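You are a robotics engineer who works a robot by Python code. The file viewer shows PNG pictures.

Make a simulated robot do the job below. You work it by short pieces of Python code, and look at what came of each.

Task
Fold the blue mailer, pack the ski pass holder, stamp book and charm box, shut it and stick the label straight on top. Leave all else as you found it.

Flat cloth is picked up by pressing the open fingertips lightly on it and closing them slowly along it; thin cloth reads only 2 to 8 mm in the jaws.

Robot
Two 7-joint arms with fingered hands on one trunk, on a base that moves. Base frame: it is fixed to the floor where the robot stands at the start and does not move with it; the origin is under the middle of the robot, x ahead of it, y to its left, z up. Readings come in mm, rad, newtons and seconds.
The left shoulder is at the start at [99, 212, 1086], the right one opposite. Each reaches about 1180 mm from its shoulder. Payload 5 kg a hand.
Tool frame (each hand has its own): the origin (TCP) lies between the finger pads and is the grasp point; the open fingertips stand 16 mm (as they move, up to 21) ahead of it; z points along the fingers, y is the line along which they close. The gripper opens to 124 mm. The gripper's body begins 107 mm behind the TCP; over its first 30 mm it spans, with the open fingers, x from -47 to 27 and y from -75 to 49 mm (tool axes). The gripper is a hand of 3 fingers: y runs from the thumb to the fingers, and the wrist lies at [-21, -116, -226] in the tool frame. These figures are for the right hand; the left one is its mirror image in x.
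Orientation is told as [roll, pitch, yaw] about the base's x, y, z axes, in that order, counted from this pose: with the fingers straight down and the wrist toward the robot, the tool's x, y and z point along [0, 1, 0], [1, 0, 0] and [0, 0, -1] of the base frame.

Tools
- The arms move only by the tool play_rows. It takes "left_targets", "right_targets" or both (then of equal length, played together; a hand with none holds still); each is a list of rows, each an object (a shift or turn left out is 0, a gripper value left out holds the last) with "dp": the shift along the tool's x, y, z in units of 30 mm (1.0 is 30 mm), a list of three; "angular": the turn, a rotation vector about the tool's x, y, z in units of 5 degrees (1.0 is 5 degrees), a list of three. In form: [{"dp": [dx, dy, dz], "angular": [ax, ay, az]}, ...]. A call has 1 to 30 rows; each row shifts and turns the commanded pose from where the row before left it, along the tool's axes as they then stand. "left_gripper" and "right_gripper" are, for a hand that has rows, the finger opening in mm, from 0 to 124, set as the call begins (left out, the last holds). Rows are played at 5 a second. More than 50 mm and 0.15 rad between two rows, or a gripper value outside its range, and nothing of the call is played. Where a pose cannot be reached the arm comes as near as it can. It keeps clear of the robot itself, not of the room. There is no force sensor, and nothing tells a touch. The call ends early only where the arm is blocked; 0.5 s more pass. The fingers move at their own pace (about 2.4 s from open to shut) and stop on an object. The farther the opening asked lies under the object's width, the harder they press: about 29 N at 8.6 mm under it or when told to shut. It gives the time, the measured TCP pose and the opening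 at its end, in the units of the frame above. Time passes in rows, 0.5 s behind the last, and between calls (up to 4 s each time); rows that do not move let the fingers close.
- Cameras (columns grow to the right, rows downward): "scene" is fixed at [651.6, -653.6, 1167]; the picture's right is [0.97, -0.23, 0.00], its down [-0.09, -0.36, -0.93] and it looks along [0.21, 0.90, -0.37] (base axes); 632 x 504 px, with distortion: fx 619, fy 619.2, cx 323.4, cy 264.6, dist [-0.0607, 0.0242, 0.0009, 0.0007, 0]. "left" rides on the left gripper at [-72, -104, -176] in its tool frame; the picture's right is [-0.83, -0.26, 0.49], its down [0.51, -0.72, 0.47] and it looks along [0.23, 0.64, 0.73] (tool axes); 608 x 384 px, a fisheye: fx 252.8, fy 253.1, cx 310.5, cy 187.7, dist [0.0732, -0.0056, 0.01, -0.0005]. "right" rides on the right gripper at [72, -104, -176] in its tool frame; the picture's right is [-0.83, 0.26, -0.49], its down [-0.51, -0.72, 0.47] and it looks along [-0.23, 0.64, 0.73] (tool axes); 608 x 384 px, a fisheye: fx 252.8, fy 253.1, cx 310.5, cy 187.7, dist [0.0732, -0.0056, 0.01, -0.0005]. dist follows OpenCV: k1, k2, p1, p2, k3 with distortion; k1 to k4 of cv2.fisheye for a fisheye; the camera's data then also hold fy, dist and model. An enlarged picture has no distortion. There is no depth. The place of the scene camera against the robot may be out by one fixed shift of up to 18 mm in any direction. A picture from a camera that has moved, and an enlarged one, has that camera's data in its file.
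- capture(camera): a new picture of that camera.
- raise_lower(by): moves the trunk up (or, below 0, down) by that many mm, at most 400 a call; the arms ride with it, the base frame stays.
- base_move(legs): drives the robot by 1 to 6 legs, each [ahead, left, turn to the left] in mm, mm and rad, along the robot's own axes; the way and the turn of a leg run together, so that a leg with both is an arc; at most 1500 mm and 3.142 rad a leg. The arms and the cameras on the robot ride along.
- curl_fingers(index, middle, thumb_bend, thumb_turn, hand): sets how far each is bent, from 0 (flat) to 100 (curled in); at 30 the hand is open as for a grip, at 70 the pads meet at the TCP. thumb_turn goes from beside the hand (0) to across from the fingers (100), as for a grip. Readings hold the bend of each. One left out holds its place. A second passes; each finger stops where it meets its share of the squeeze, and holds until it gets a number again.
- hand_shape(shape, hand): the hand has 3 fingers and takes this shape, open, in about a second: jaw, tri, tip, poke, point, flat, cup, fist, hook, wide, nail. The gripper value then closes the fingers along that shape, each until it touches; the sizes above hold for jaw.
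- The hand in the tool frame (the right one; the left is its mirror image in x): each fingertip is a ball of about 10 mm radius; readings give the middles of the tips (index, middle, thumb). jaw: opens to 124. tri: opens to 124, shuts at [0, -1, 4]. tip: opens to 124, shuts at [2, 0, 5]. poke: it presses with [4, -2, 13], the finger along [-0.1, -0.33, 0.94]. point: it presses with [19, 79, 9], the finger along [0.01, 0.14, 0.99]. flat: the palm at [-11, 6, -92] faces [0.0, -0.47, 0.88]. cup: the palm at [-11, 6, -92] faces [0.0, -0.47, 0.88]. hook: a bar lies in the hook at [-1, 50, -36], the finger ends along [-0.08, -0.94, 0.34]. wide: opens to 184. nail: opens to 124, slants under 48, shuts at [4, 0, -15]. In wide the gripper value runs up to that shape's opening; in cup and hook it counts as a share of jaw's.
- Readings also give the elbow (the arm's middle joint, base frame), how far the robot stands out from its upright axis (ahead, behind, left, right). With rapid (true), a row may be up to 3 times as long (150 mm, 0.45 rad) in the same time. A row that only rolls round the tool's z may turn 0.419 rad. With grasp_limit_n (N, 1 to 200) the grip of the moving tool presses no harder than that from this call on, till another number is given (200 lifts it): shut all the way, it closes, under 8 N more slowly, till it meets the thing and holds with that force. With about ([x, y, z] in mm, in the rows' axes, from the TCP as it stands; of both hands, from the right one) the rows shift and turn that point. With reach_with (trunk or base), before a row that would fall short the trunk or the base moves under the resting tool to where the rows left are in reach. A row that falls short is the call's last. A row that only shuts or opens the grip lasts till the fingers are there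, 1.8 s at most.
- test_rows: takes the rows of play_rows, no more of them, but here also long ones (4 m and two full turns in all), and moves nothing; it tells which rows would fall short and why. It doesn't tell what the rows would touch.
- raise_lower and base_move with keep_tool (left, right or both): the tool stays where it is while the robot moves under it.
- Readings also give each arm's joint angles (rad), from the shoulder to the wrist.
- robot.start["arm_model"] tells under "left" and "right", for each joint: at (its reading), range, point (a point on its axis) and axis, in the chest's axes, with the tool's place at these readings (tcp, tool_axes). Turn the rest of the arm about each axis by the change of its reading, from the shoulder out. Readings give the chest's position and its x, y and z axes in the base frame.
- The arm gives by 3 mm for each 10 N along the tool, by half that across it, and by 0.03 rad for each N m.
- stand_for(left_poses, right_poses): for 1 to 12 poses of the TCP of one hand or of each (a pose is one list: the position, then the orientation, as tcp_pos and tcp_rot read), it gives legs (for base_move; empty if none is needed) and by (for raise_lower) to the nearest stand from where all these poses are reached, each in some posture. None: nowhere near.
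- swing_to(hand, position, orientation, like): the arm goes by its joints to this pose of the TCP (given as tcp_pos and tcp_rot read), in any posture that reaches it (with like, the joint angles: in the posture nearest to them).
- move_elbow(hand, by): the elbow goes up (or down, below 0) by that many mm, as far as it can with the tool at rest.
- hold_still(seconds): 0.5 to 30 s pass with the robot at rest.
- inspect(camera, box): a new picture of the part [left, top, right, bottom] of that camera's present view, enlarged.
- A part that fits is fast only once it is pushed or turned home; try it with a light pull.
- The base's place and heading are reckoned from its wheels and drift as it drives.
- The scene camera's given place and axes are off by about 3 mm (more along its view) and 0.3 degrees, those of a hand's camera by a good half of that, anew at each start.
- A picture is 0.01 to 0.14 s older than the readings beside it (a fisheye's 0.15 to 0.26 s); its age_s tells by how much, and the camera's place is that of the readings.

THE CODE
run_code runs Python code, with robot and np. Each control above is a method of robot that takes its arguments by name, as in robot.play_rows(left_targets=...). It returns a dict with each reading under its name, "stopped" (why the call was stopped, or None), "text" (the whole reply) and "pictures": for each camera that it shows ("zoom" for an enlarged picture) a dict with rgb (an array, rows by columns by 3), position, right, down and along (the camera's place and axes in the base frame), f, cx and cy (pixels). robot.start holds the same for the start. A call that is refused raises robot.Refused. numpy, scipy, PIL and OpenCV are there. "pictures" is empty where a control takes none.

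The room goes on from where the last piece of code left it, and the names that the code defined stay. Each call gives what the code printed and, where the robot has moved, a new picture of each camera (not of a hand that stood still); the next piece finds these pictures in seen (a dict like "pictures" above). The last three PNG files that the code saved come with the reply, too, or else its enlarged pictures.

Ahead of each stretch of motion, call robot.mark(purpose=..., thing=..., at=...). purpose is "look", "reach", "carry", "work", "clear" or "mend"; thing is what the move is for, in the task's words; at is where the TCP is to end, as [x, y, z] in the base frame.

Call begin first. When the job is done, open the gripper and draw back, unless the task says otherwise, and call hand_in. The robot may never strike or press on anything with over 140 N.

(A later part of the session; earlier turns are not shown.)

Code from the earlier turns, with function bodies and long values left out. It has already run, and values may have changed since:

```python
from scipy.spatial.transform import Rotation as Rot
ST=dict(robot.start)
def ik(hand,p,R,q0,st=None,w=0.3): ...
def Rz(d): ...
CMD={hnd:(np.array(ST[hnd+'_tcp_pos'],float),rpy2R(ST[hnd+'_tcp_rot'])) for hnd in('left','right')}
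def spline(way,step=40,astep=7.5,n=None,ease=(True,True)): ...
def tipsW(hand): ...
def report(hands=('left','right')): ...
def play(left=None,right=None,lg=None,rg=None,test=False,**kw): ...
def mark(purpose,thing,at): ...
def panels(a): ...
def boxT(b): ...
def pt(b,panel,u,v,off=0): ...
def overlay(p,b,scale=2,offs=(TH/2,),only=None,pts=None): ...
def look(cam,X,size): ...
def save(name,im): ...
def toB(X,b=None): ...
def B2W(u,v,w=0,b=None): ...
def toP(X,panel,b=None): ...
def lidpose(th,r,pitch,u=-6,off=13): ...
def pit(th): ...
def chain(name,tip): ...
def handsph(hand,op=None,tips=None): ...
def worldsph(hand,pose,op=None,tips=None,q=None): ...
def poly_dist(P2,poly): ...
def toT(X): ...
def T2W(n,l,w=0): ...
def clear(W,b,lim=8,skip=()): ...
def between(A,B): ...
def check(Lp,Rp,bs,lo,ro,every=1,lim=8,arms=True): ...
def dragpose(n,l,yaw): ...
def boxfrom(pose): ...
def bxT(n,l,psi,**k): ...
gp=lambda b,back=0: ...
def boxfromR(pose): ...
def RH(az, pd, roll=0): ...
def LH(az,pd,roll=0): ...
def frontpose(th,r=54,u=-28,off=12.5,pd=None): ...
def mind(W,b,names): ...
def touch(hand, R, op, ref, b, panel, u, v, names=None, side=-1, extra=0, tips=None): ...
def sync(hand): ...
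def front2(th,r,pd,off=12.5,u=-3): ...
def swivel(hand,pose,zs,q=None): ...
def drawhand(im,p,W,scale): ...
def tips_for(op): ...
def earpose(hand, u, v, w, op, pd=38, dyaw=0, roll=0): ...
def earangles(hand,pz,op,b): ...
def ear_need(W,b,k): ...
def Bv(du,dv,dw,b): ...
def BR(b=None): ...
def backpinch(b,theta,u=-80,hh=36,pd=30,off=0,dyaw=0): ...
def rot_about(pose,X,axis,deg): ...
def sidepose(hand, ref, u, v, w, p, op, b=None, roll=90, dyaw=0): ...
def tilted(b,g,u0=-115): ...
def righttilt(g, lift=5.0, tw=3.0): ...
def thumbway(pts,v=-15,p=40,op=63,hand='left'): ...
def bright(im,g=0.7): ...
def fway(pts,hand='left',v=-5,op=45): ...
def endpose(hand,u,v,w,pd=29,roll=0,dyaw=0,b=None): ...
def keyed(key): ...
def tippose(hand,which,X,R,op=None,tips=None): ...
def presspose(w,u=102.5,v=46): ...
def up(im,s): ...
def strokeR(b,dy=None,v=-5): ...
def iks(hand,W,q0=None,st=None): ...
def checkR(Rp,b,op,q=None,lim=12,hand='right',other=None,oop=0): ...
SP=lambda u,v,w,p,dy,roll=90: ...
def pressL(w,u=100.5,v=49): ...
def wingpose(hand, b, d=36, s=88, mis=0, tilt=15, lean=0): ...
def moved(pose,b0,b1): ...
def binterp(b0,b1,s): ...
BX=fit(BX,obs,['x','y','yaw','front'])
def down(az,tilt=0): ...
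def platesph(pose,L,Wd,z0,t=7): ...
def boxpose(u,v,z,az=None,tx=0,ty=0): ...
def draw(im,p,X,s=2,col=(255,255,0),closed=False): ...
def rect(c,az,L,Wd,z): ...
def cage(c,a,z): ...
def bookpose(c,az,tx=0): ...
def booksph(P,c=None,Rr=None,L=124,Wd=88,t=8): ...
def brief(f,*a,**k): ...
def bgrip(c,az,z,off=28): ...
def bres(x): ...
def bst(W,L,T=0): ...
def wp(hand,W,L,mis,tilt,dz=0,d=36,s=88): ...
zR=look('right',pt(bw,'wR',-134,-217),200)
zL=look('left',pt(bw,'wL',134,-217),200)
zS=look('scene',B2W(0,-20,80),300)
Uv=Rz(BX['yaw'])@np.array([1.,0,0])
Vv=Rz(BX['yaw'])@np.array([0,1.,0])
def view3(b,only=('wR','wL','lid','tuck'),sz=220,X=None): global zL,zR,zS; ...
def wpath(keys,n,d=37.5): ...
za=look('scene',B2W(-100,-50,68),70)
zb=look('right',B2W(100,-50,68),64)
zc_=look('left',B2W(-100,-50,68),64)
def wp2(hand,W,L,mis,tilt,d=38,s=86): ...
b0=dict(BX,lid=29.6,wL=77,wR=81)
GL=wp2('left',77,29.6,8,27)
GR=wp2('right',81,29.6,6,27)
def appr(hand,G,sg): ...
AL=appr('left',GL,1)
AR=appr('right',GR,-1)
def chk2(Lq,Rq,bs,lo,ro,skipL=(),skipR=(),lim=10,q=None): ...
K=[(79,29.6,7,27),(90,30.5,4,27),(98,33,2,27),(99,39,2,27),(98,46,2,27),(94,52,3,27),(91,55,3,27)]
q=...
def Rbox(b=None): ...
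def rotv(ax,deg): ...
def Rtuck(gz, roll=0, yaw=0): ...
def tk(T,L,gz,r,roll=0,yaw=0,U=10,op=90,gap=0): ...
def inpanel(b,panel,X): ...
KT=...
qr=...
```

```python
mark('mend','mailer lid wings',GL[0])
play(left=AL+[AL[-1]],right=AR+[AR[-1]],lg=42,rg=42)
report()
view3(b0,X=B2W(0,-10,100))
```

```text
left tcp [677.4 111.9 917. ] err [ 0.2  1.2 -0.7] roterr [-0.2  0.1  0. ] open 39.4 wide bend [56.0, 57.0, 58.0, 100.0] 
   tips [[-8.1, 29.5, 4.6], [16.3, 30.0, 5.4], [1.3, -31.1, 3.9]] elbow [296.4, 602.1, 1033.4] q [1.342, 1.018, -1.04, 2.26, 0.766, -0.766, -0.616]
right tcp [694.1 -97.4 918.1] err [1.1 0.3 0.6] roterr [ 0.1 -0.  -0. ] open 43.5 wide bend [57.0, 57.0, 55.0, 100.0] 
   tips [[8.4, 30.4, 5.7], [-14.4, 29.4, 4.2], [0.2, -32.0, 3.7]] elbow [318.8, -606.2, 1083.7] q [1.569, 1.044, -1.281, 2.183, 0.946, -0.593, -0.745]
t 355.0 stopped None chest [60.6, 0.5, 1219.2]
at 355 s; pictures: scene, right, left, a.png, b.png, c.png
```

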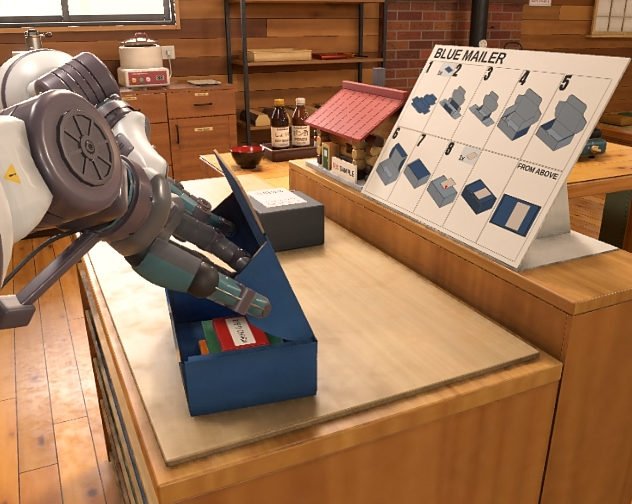

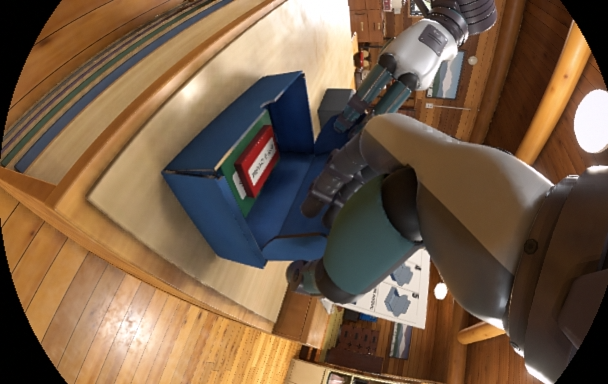

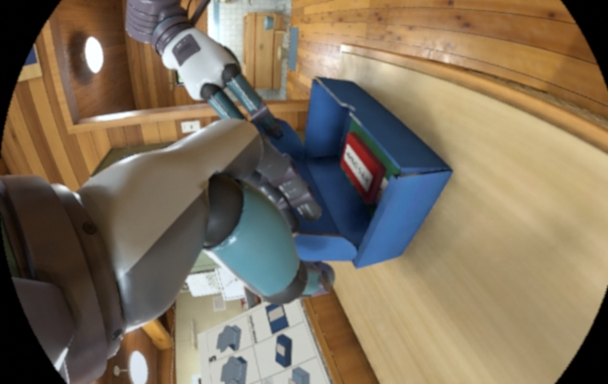

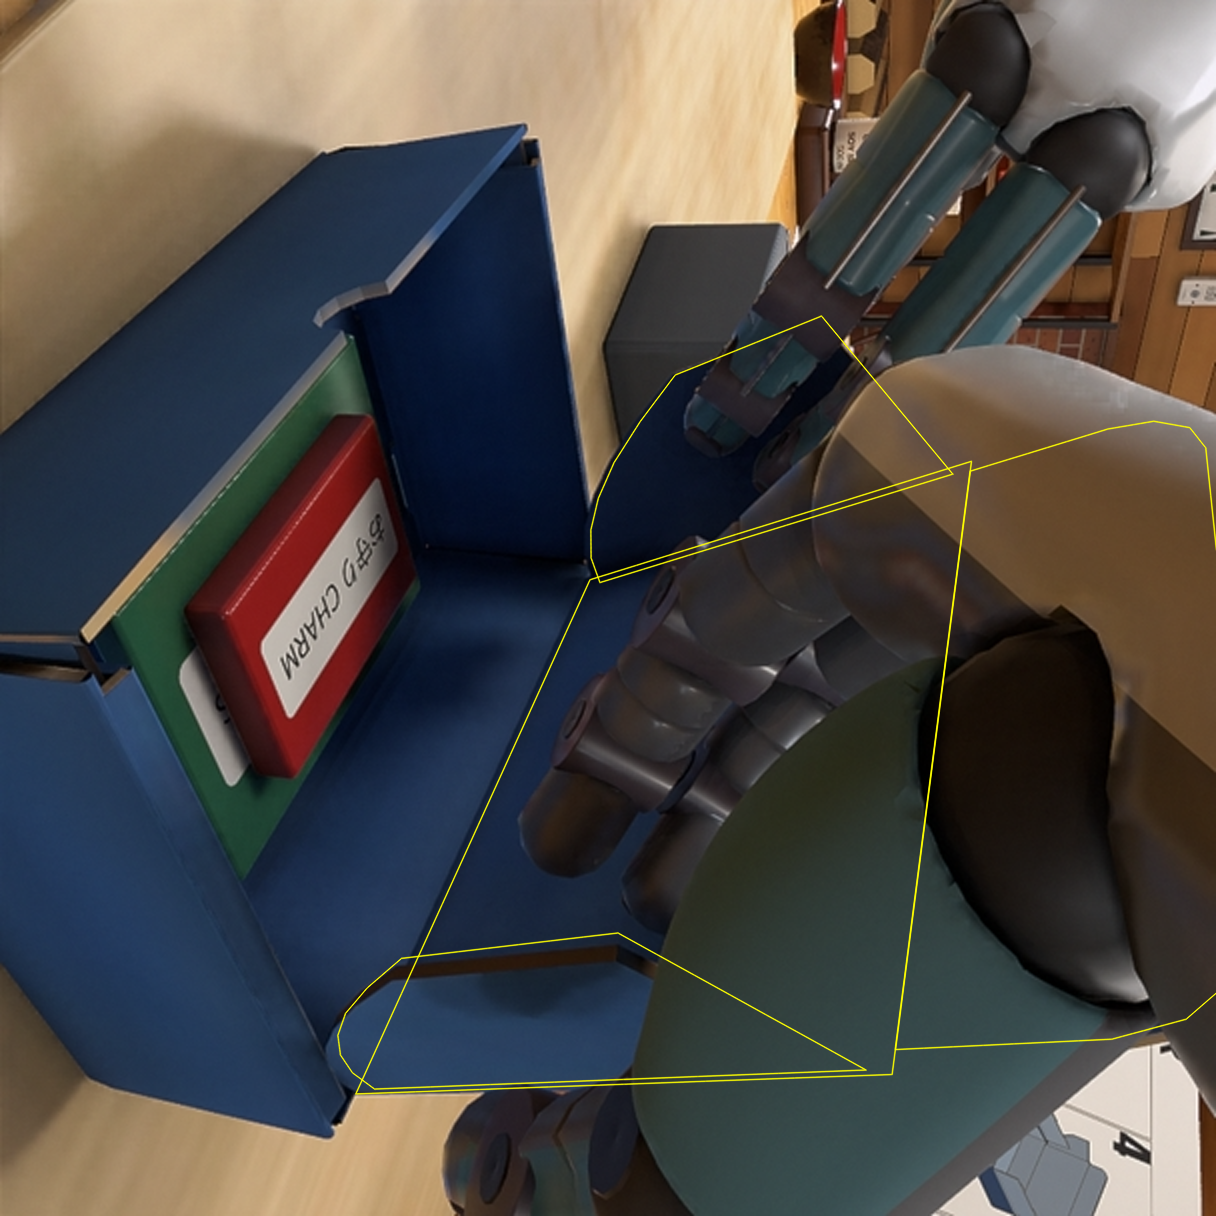

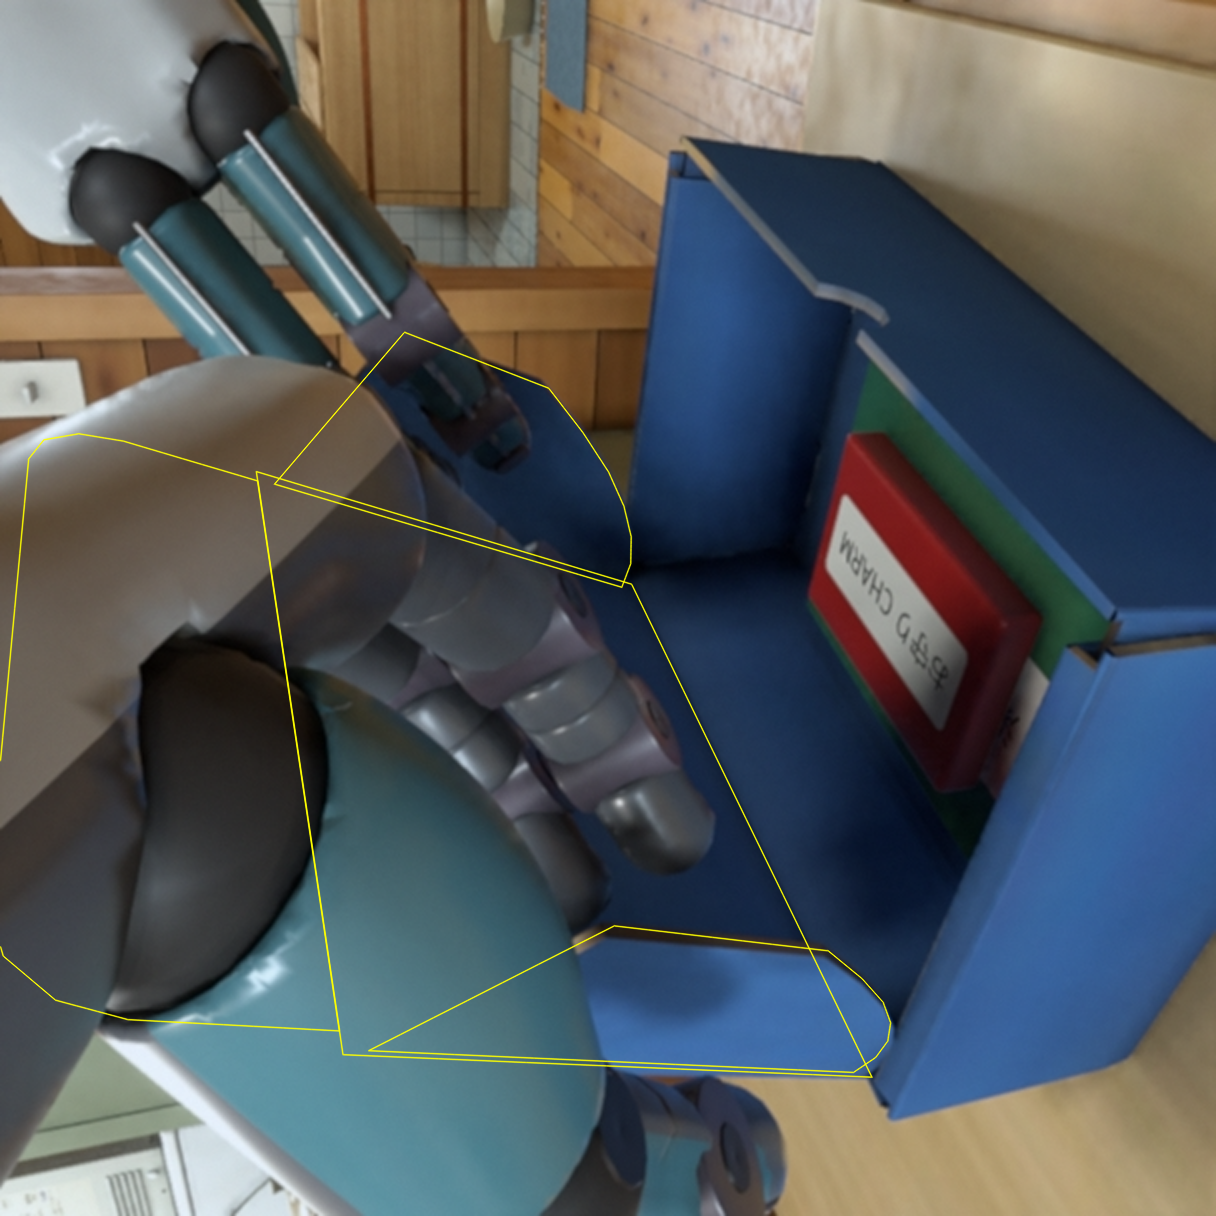

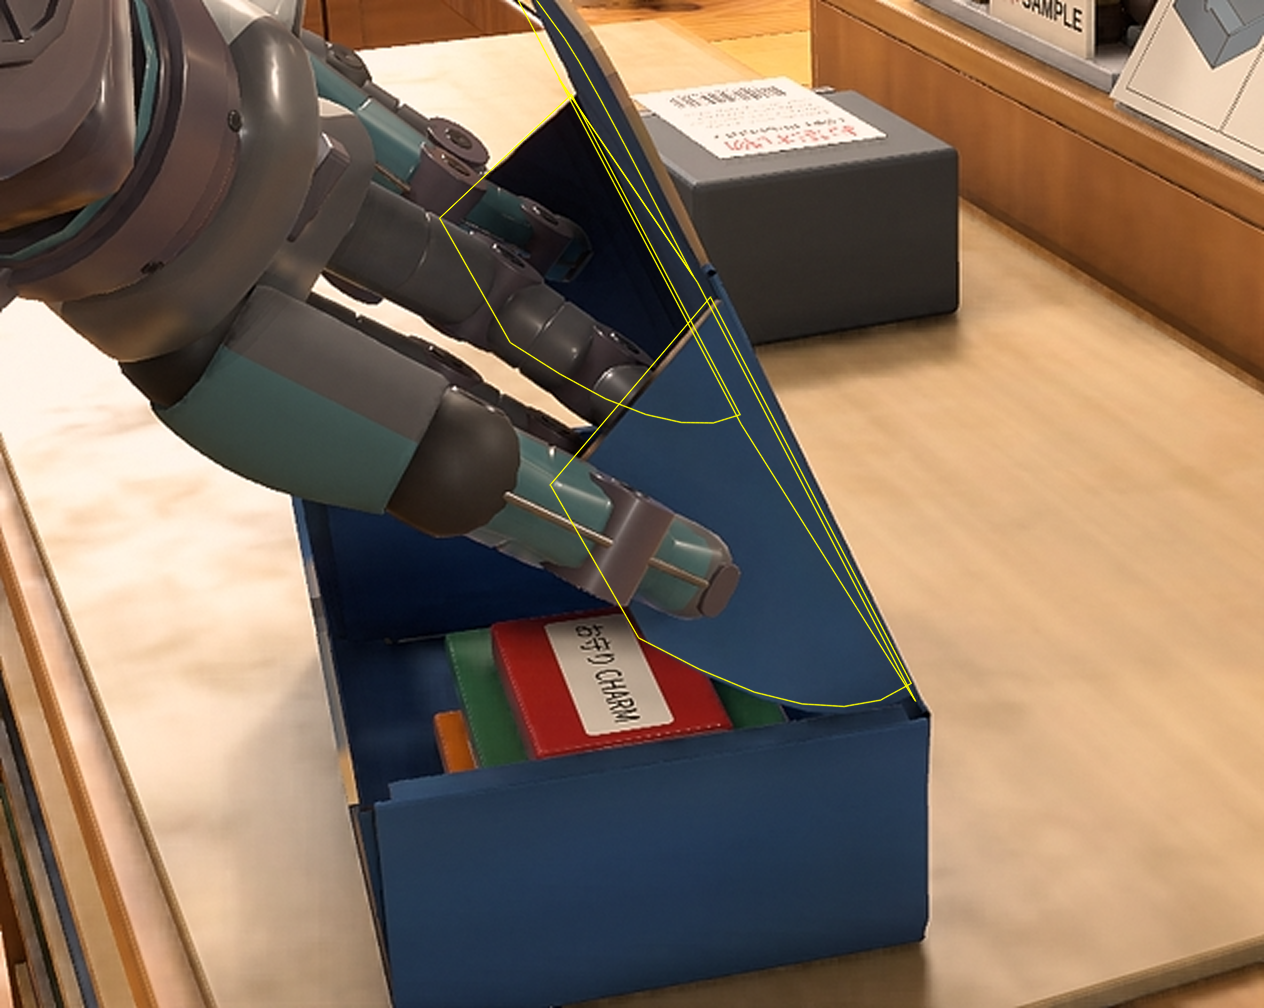

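```python
mark('mend','mailer lid wings',GL[0])
play(left=[GL]*5,right=[GR]*5,lg=0,rg=0,grasp_limit_n=16)
print(ST['left_opening'],ST['right_opening'],[toB(tipsW(hd)).round(1).tolist() for hd in('left','right')])
KL=[(85,29.8,6,27),(93,30.6,3.5,27),(98,33,2,27),(99,39,2,27),(98,45,2,27),(95,51,3,27),(92,55,3,27),(92,55,3,27)]
KR=[(87,29.8,4,27)]+KL[1:]
dzs=[-0.5,-1,-1.2,-1.2,-1.2,-1.2,-1.2,-1.2]
Lq=[(p+[0,0,dz],R) for (p,R),dz in zip([wp2('left',*k) for k in KL],dzs)]
Rq=[(p+[0,0,dz],R) for (p,R),dz in zip([wp2('right',*k) for k in KR],dzs)]
if max(ST['left_opening'],ST['right_opening'])<12:
    mark('work','mailer lid',Lq[-1][0])
    play(left=Lq,right=Rq)
report()
bcur=dict(BX,wL=92,wR=92,lid=55); view3(bcur,X=B2W(0,-10,70))
```

```text
0.0 0.0 [[[101.1, 2.8, 116.8], [97.5, -12.1, 135.6], [117.5, -3.2, 126.0]], [[-96.4, 1.1, 118.6], [-91.8, -13.8, 137.6], [-114.3, -3.9, 126.6]]]
left tcp [656.   97.5 877.9] err [-0.6 -1.  -0.3] roterr [-0.2  0.2  0.1] open 0.0 wide bend [71.0, 70.0, 69.0, 100.0] 
   tips [[-9.4, 6.3, 5.1], [14.6, 8.0, 4.0], [-0.6, -12.4, 2.9]] elbow [206.5, 570.1, 915.5] q [0.85, 0.901, -0.888, 2.307, -0.304, -0.627, -0.236]
right tcp [671.6 -91.5 879.5] err [0.2 0.1 1.3] roterr [ 0.1 -0.3 -0. ] open 0.0 wide bend [70.0, 70.0, 70.0, 100.0] 
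   tips [[8.9, 5.7, 4.2], [-15.4, 9.7, 4.3], [0.2, -10.7, 3.4]] elbow [219.9, -593.1, 951.7] q [0.949, 0.969, -0.948, 2.244, -0.201, -0.417, -0.253]
t 360.8 stopped None chest [60.5, 0.5, 1219.2]
at 361 s; pictures: scene, right, left, a.png, b.png, c.png
```

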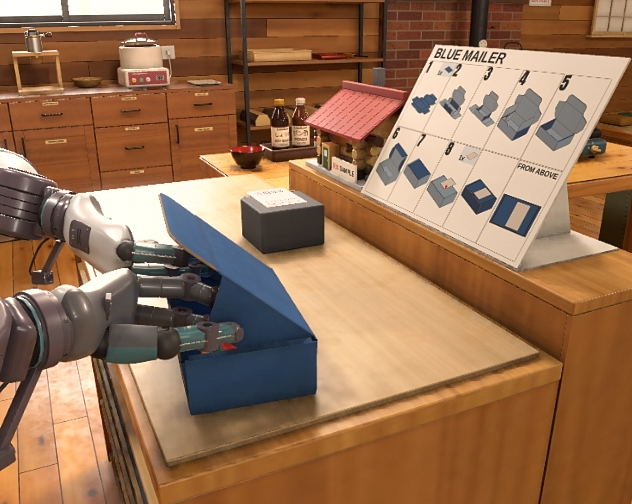

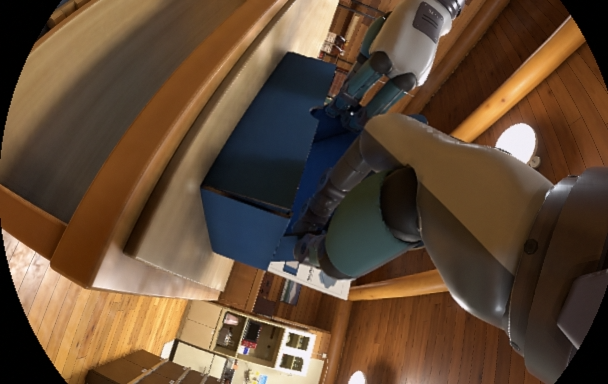

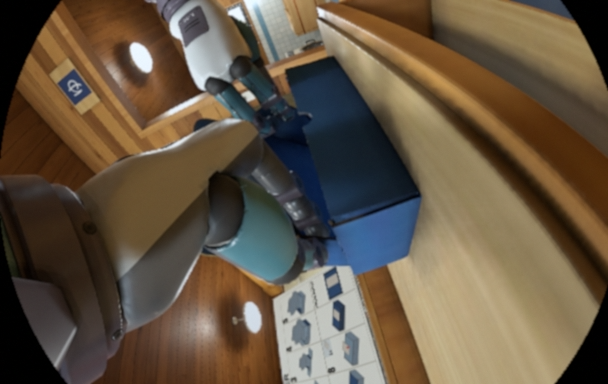

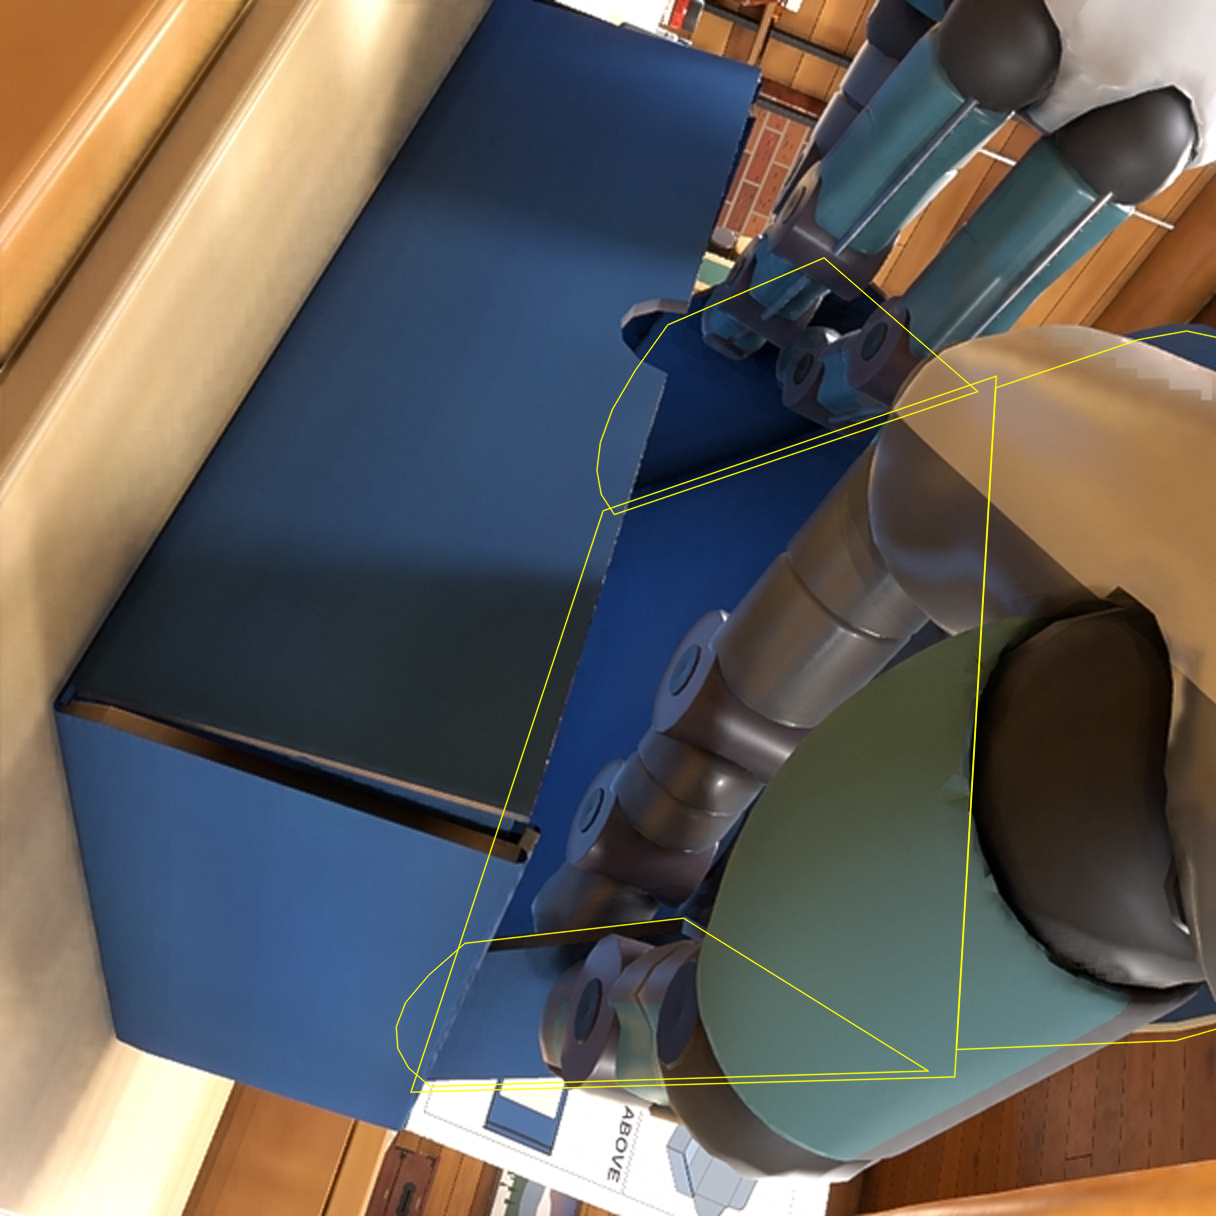

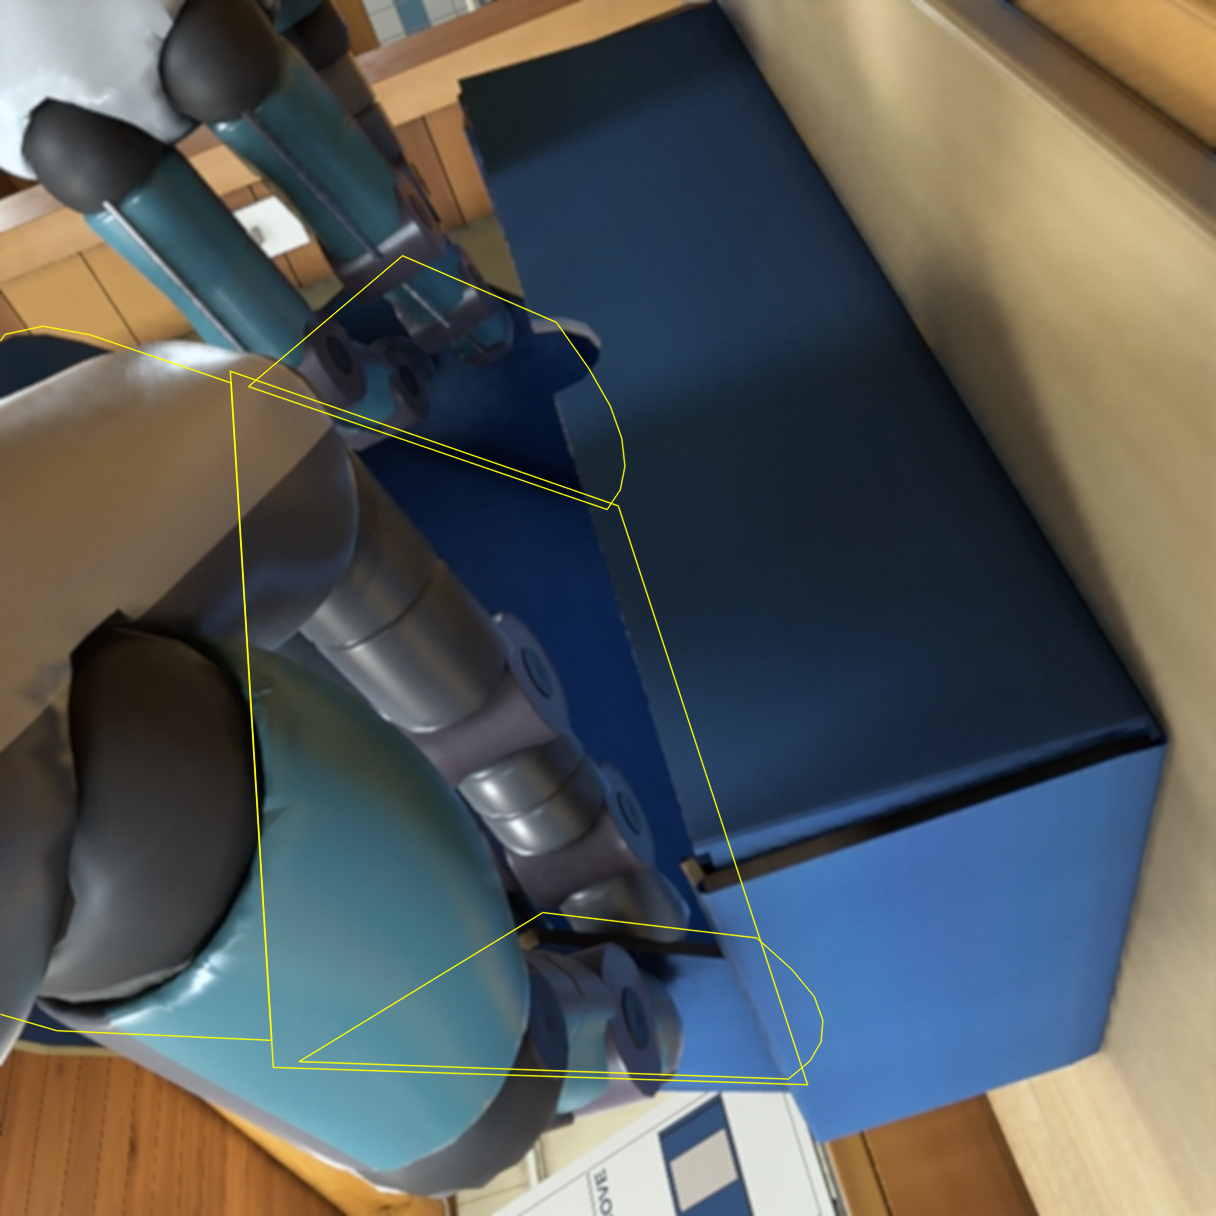

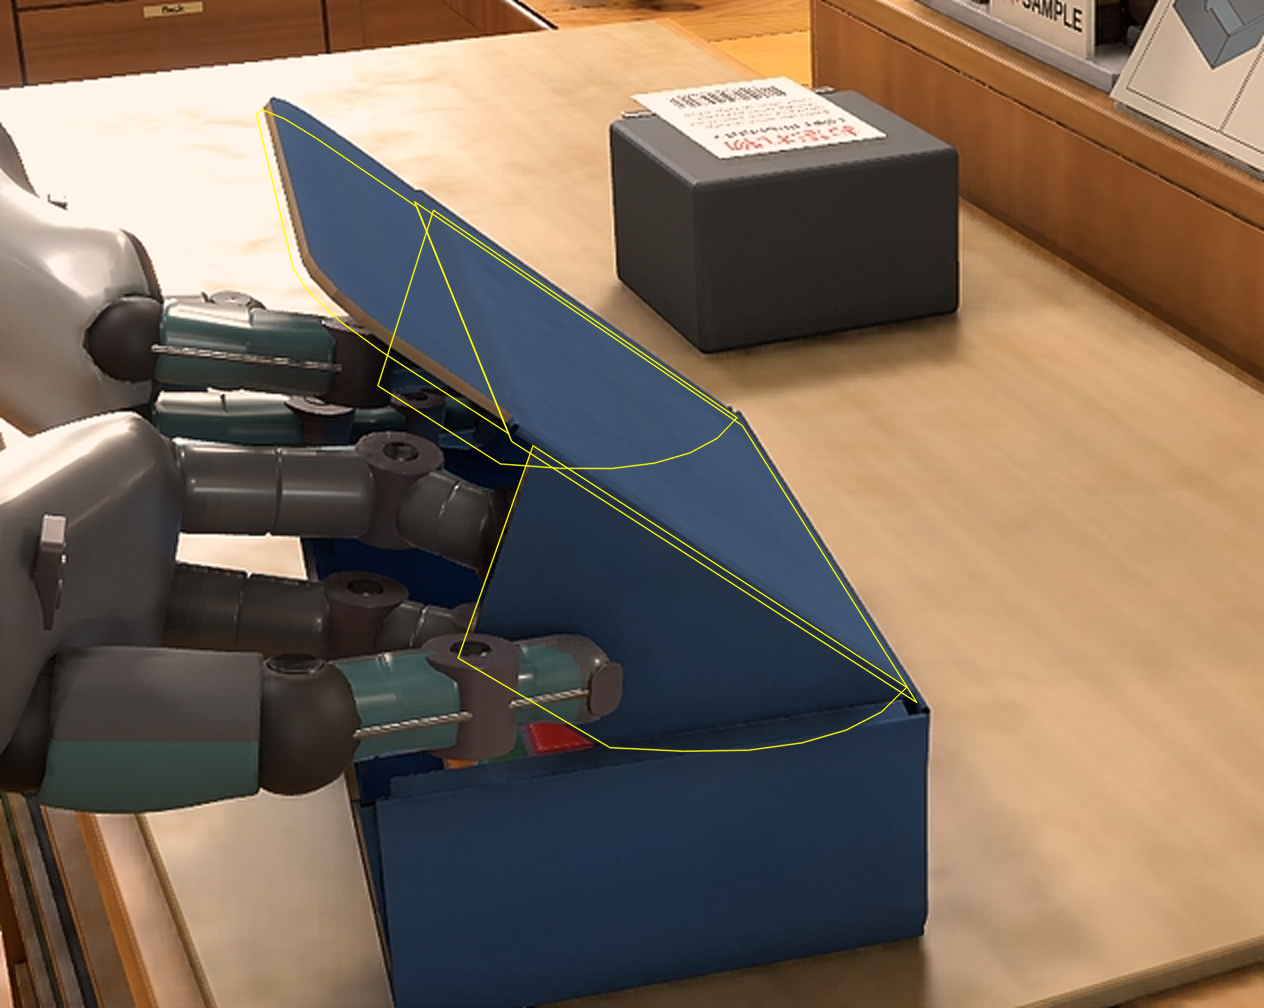

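```python
OP=100
KT=[(0,54,-4,50.5,14,0),(7,52,-2,50,14,0),(25,52,13,48,14,0),(45,53,30,46.5,15,3),(60,54,36,44.5,17,8),(75,56,30,40.5,21,16),(90,59,20,35.5,24,24),(102,63,15,31.5,24,30),(104,70,13,29.6,22,33),(101,77,11,28.6,19,34)]
qr=np.array(ST['right_joint angles'])
P0=CMD['right']; zt=P0[1][:,2]
Ppre,_=tk(*KT[0][:3],53,14,0,U=32,op=OP,gap=9)
def Mpose(u,v,w,gz,roll,op=OP): return tippose('right',1,B2W(u,v,w),Rtuck(gz,roll,0),op=op)
way=[P0,(P0[0]-zt*42,P0[1]),Mpose(-20,92,145,50,5),Mpose(15,92,195,22,11),Mpose(30,68,212,2,14),Ppre]
WR=[P0,P0]+spline(way,step=28,astep=7.5)
ops=[min(OP,8+10*i) for i in range(len(WR))]
bcur=dict(BX,wL=91,wR=89,lid=54)
q=chk2([CMD['left']],WR,bcur,3,ops,('wL','lid','oL','sL','iL'),(),lim=12)
play(right=WR,test=True)
qr=q[1]
for k in KT:
    P,b=tk(*k,U=32,op=OP); Tw=tips_for(OP)@P[1].T+P[0]; qr,e=ik('right',*P,qr)
    It=inpanel(b,'tuck',Tw[0])[0]; Th=inpanel(b,'lid',Tw[2])[0]
    print(k,'M',toB(Tw[1]).round().tolist(),'index r,h',round(-258-It[1],1),round(-It[2]-1.4,1),'thumb U,s,h',round(Th[0]),round(-129-Th[1]),round(-Th[2]-12.4),clear(worldsph('right',P,OP,q=qr),b,8),qr.round(1),round(e))
```

```text
0 L {} R {'wR:index': 4, 'wR:middle': 3, 'wR:thumb': 0, 'oR:thumb': 11, 'sR:thumb': 11, 'iR:thumb': 11} (73, 'middle', 'middle') 
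1 L {} R {'wR:index': 9, 'wR:middle': 8, 'wR:thumb': 5, 'oR:thumb': 11, 'sR:thumb': 11} (69, 'middle', 'middle') 
2 L {} R {'wR:thumb': 9} (65, 'middle', 'middle') 
3 L {} R {} (61, 'middle', 'middle') 
4 L {} R {} (56, 'middle', 'middle') 
5 L {} R {} (51, 'middle', 'middle') 
6 L {} R {} (50, 'middle', 'middle') 
7 L {} R {} (48, 'middle', 'middle') 
8 L {} R {} (44, 'middle', 'index') 
9 L {} R {} (40, 'middle', 'index') 
10 L {} R {} (40, 'middle', 'index') 
11 L {} R {} (42, 'palm', 'index') 
12 L {} R {} (45, 'palm', 'index') 
13 L {} R {} (51, 'palm', 'index') 
14 L {} R {} (56, 'palm', 'index') 
15 L {} R {'tuck:index': 12, 'tuck:middle': 9} (55, 'palm', 'index') 
16 L {} R {'tuck:index': 4, 'tuck:middle': 9} (55, 'palm', 'index') 
ql [0.85, 0.9, -0.89, 2.31, -0.3, -0.63, -0.24] qr [1.59, 0.47, -0.82, 1.87, 1.5, -1.81, -0.4]
every row is in reach
right fingertips at the last pose, as now bent (base frame): [[615.0, -20.0, 1004.0], [638.0, -15.0, 1003.0], [625.0, -36.0, 1010.0]]
(0, 54, -4, 50.5, 14, 0) M [[32.0, 53.0, 191.0]] index r,h 70.4 -4.7 thumb U,s,h -84 211 14 {'tuck:index': 1, 'tuck:middle': 0} [ 1.6  0.5 -0.8  1.9  1.5 -1.8 -0.4] 0
(7, 52, -2, 50, 14, 0) M [[32.0, 53.0, 191.0]] index r,h 70.6 -3.6 thumb U,s,h -84 213 5 {'tuck:index': 1, 'tuck:middle': 0} [ 1.6  0.5 -0.8  1.9  1.5 -1.8 -0.4] 0
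(25, 52, 13, 48, 14, 0) M [[32.0, 62.0, 179.0]] index r,h 69.3 -2.5 thumb U,s,h -84 212 -19 {'tuck:index': -1, 'tuck:middle': -1} [ 1.5  0.6 -0.8  2.1  1.2 -1.7 -0.4] 0
(45, 53, 30, 46.5, 15, 3) M [[32.0, 69.0, 160.0]] index r,h 68.6 -1.0 thumb U,s,h -85 202 -39 {'tuck:index': -1, 'tuck:middle': -1} [ 1.4  0.6 -0.9  2.3  1.  -1.5 -0.5] 0
(60, 54, 36, 44.5, 17, 8) M [[32.0, 69.0, 146.0]] index r,h 67.9 2.9 thumb U,s,h -86 188 -42 {'tuck:index': -1, 'tuck:middle': 0} [ 1.4  0.7 -0.9  2.3  0.9 -1.5 -0.6] 0
(75, 56, 30, 40.5, 21, 16) M [[32.0, 66.0, 132.0]] index r,h 64.2 12.3 thumb U,s,h -86 173 -28 {'tuck:index': 3, 'tuck:middle': -1} [ 1.4  0.6 -0.9  2.3  1.  -1.5 -0.7] 0
(90, 59, 20, 35.5, 24, 24) M [[32.0, 61.0, 119.0]] index r,h 54.5 22.3 thumb U,s,h -81 154 -5 {'tuck:middle': -1} [ 1.5  0.6 -0.9  2.1  1.1 -1.7 -0.8] 0
(102, 63, 15, 31.5, 24, 30) M [[32.0, 58.0, 108.0]] index r,h 44.2 27.2 thumb U,s,h -77 133 8 {'tuck:middle': -1} [ 1.5  0.5 -0.9  2.   1.2 -1.7 -1. ] 0
(104, 70, 13, 29.6, 22, 33) M [[32.0, 61.0, 93.0]] index r,h 38.5 28.6 thumb U,s,h -75 117 11 {'tuck:middle': -1} [ 1.5  0.5 -0.9  2.   1.3 -1.7 -1. ] 0
(101, 77, 11, 28.6, 19, 34) M [[32.0, 65.0, 78.0]] index r,h 35.4 29.2 thumb U,s,h -75 105 7 {'front:index': 4, 'front:middle': 5, 'lid:thumb': 7, 'tuck:middle': -1} [ 1.4  0.5 -0.9  1.9  1.3 -1.7 -1.1] 0
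at 361 s; pictures: scene
```

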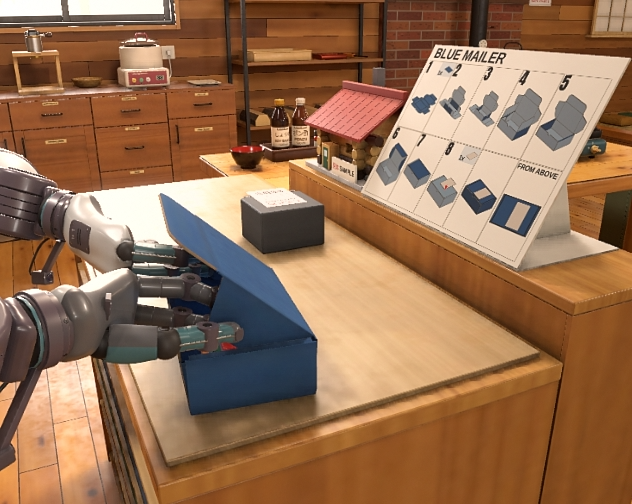

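```python
mark('reach','mailer tuck flap',Ppre[0])
play(right=WR+[WR[-1]],rg=OP,grasp_limit_n=200)
report()
def viewT(b,X=None,sz=200):
    global zR,zL,zS
    X=pt(b,'tuck',32,-300) if X is None else X
    only=('wR','wL','lid','tuck','front')
    zR=look('right',X,sz); save('a.png',overlay(zR,b,only=only,pts=tipsW('right')))
    zL=look('left',X,sz); save('b.png',overlay(zL,b,only=only,pts=tipsW('right')))
    zS=look('scene',B2W(0,10,100),320); save('c.png',overlay(zS,b,only=only,pts=tipsW('right')))
viewT(bcur)
print(toB(tipsW('right')).round(1), inpanel(bcur,'tuck',tipsW('right')).round(1))
```

```text
left tcp [655.2  97.2 878.1] err [-1.4 -1.3 -0.1] roterr [-0.2  0.2  0.1] open 0.2 wide bend [71.0, 70.0, 69.0, 100.0] 
   tips [[-7.8, 6.6, 4.7], [14.6, 8.0, 4.0], [-0.6, -12.4, 2.9]] elbow [202.7, 570.0, 916.6] q [0.845, 0.899, -0.89, 2.304, -0.307, -0.625, -0.236]
right tcp [ 625.5  -23.8 1010. ] err [1.  1.  0.5] roterr [-0.2  0.2  0.2] open 101.4 wide bend [37.0, 38.0, 38.0, 99.0] 
   tips [[9.2, 59.9, 6.4], [-16.1, 60.0, 4.8], [-0.6, -60.9, 4.5]] elbow [479.9, -453.0, 1111.3] q [1.801, 0.593, -1.117, 1.859, 1.658, -1.581, -0.407]
t 366.8 stopped None chest [59.1, 0.6, 1221.2]
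[[ 32.3  73.5 200.1]
 [ 32.9  48.2 199.8]
 [-84.4  61.  230.6]] [[  32.3 -329.5   -4.4]
 [  32.9 -310.5  -21.1]
 [ -84.4 -340.6  -35.5]]
at 367 s; pictures: scene, right, a.png, b.png, c.png
```

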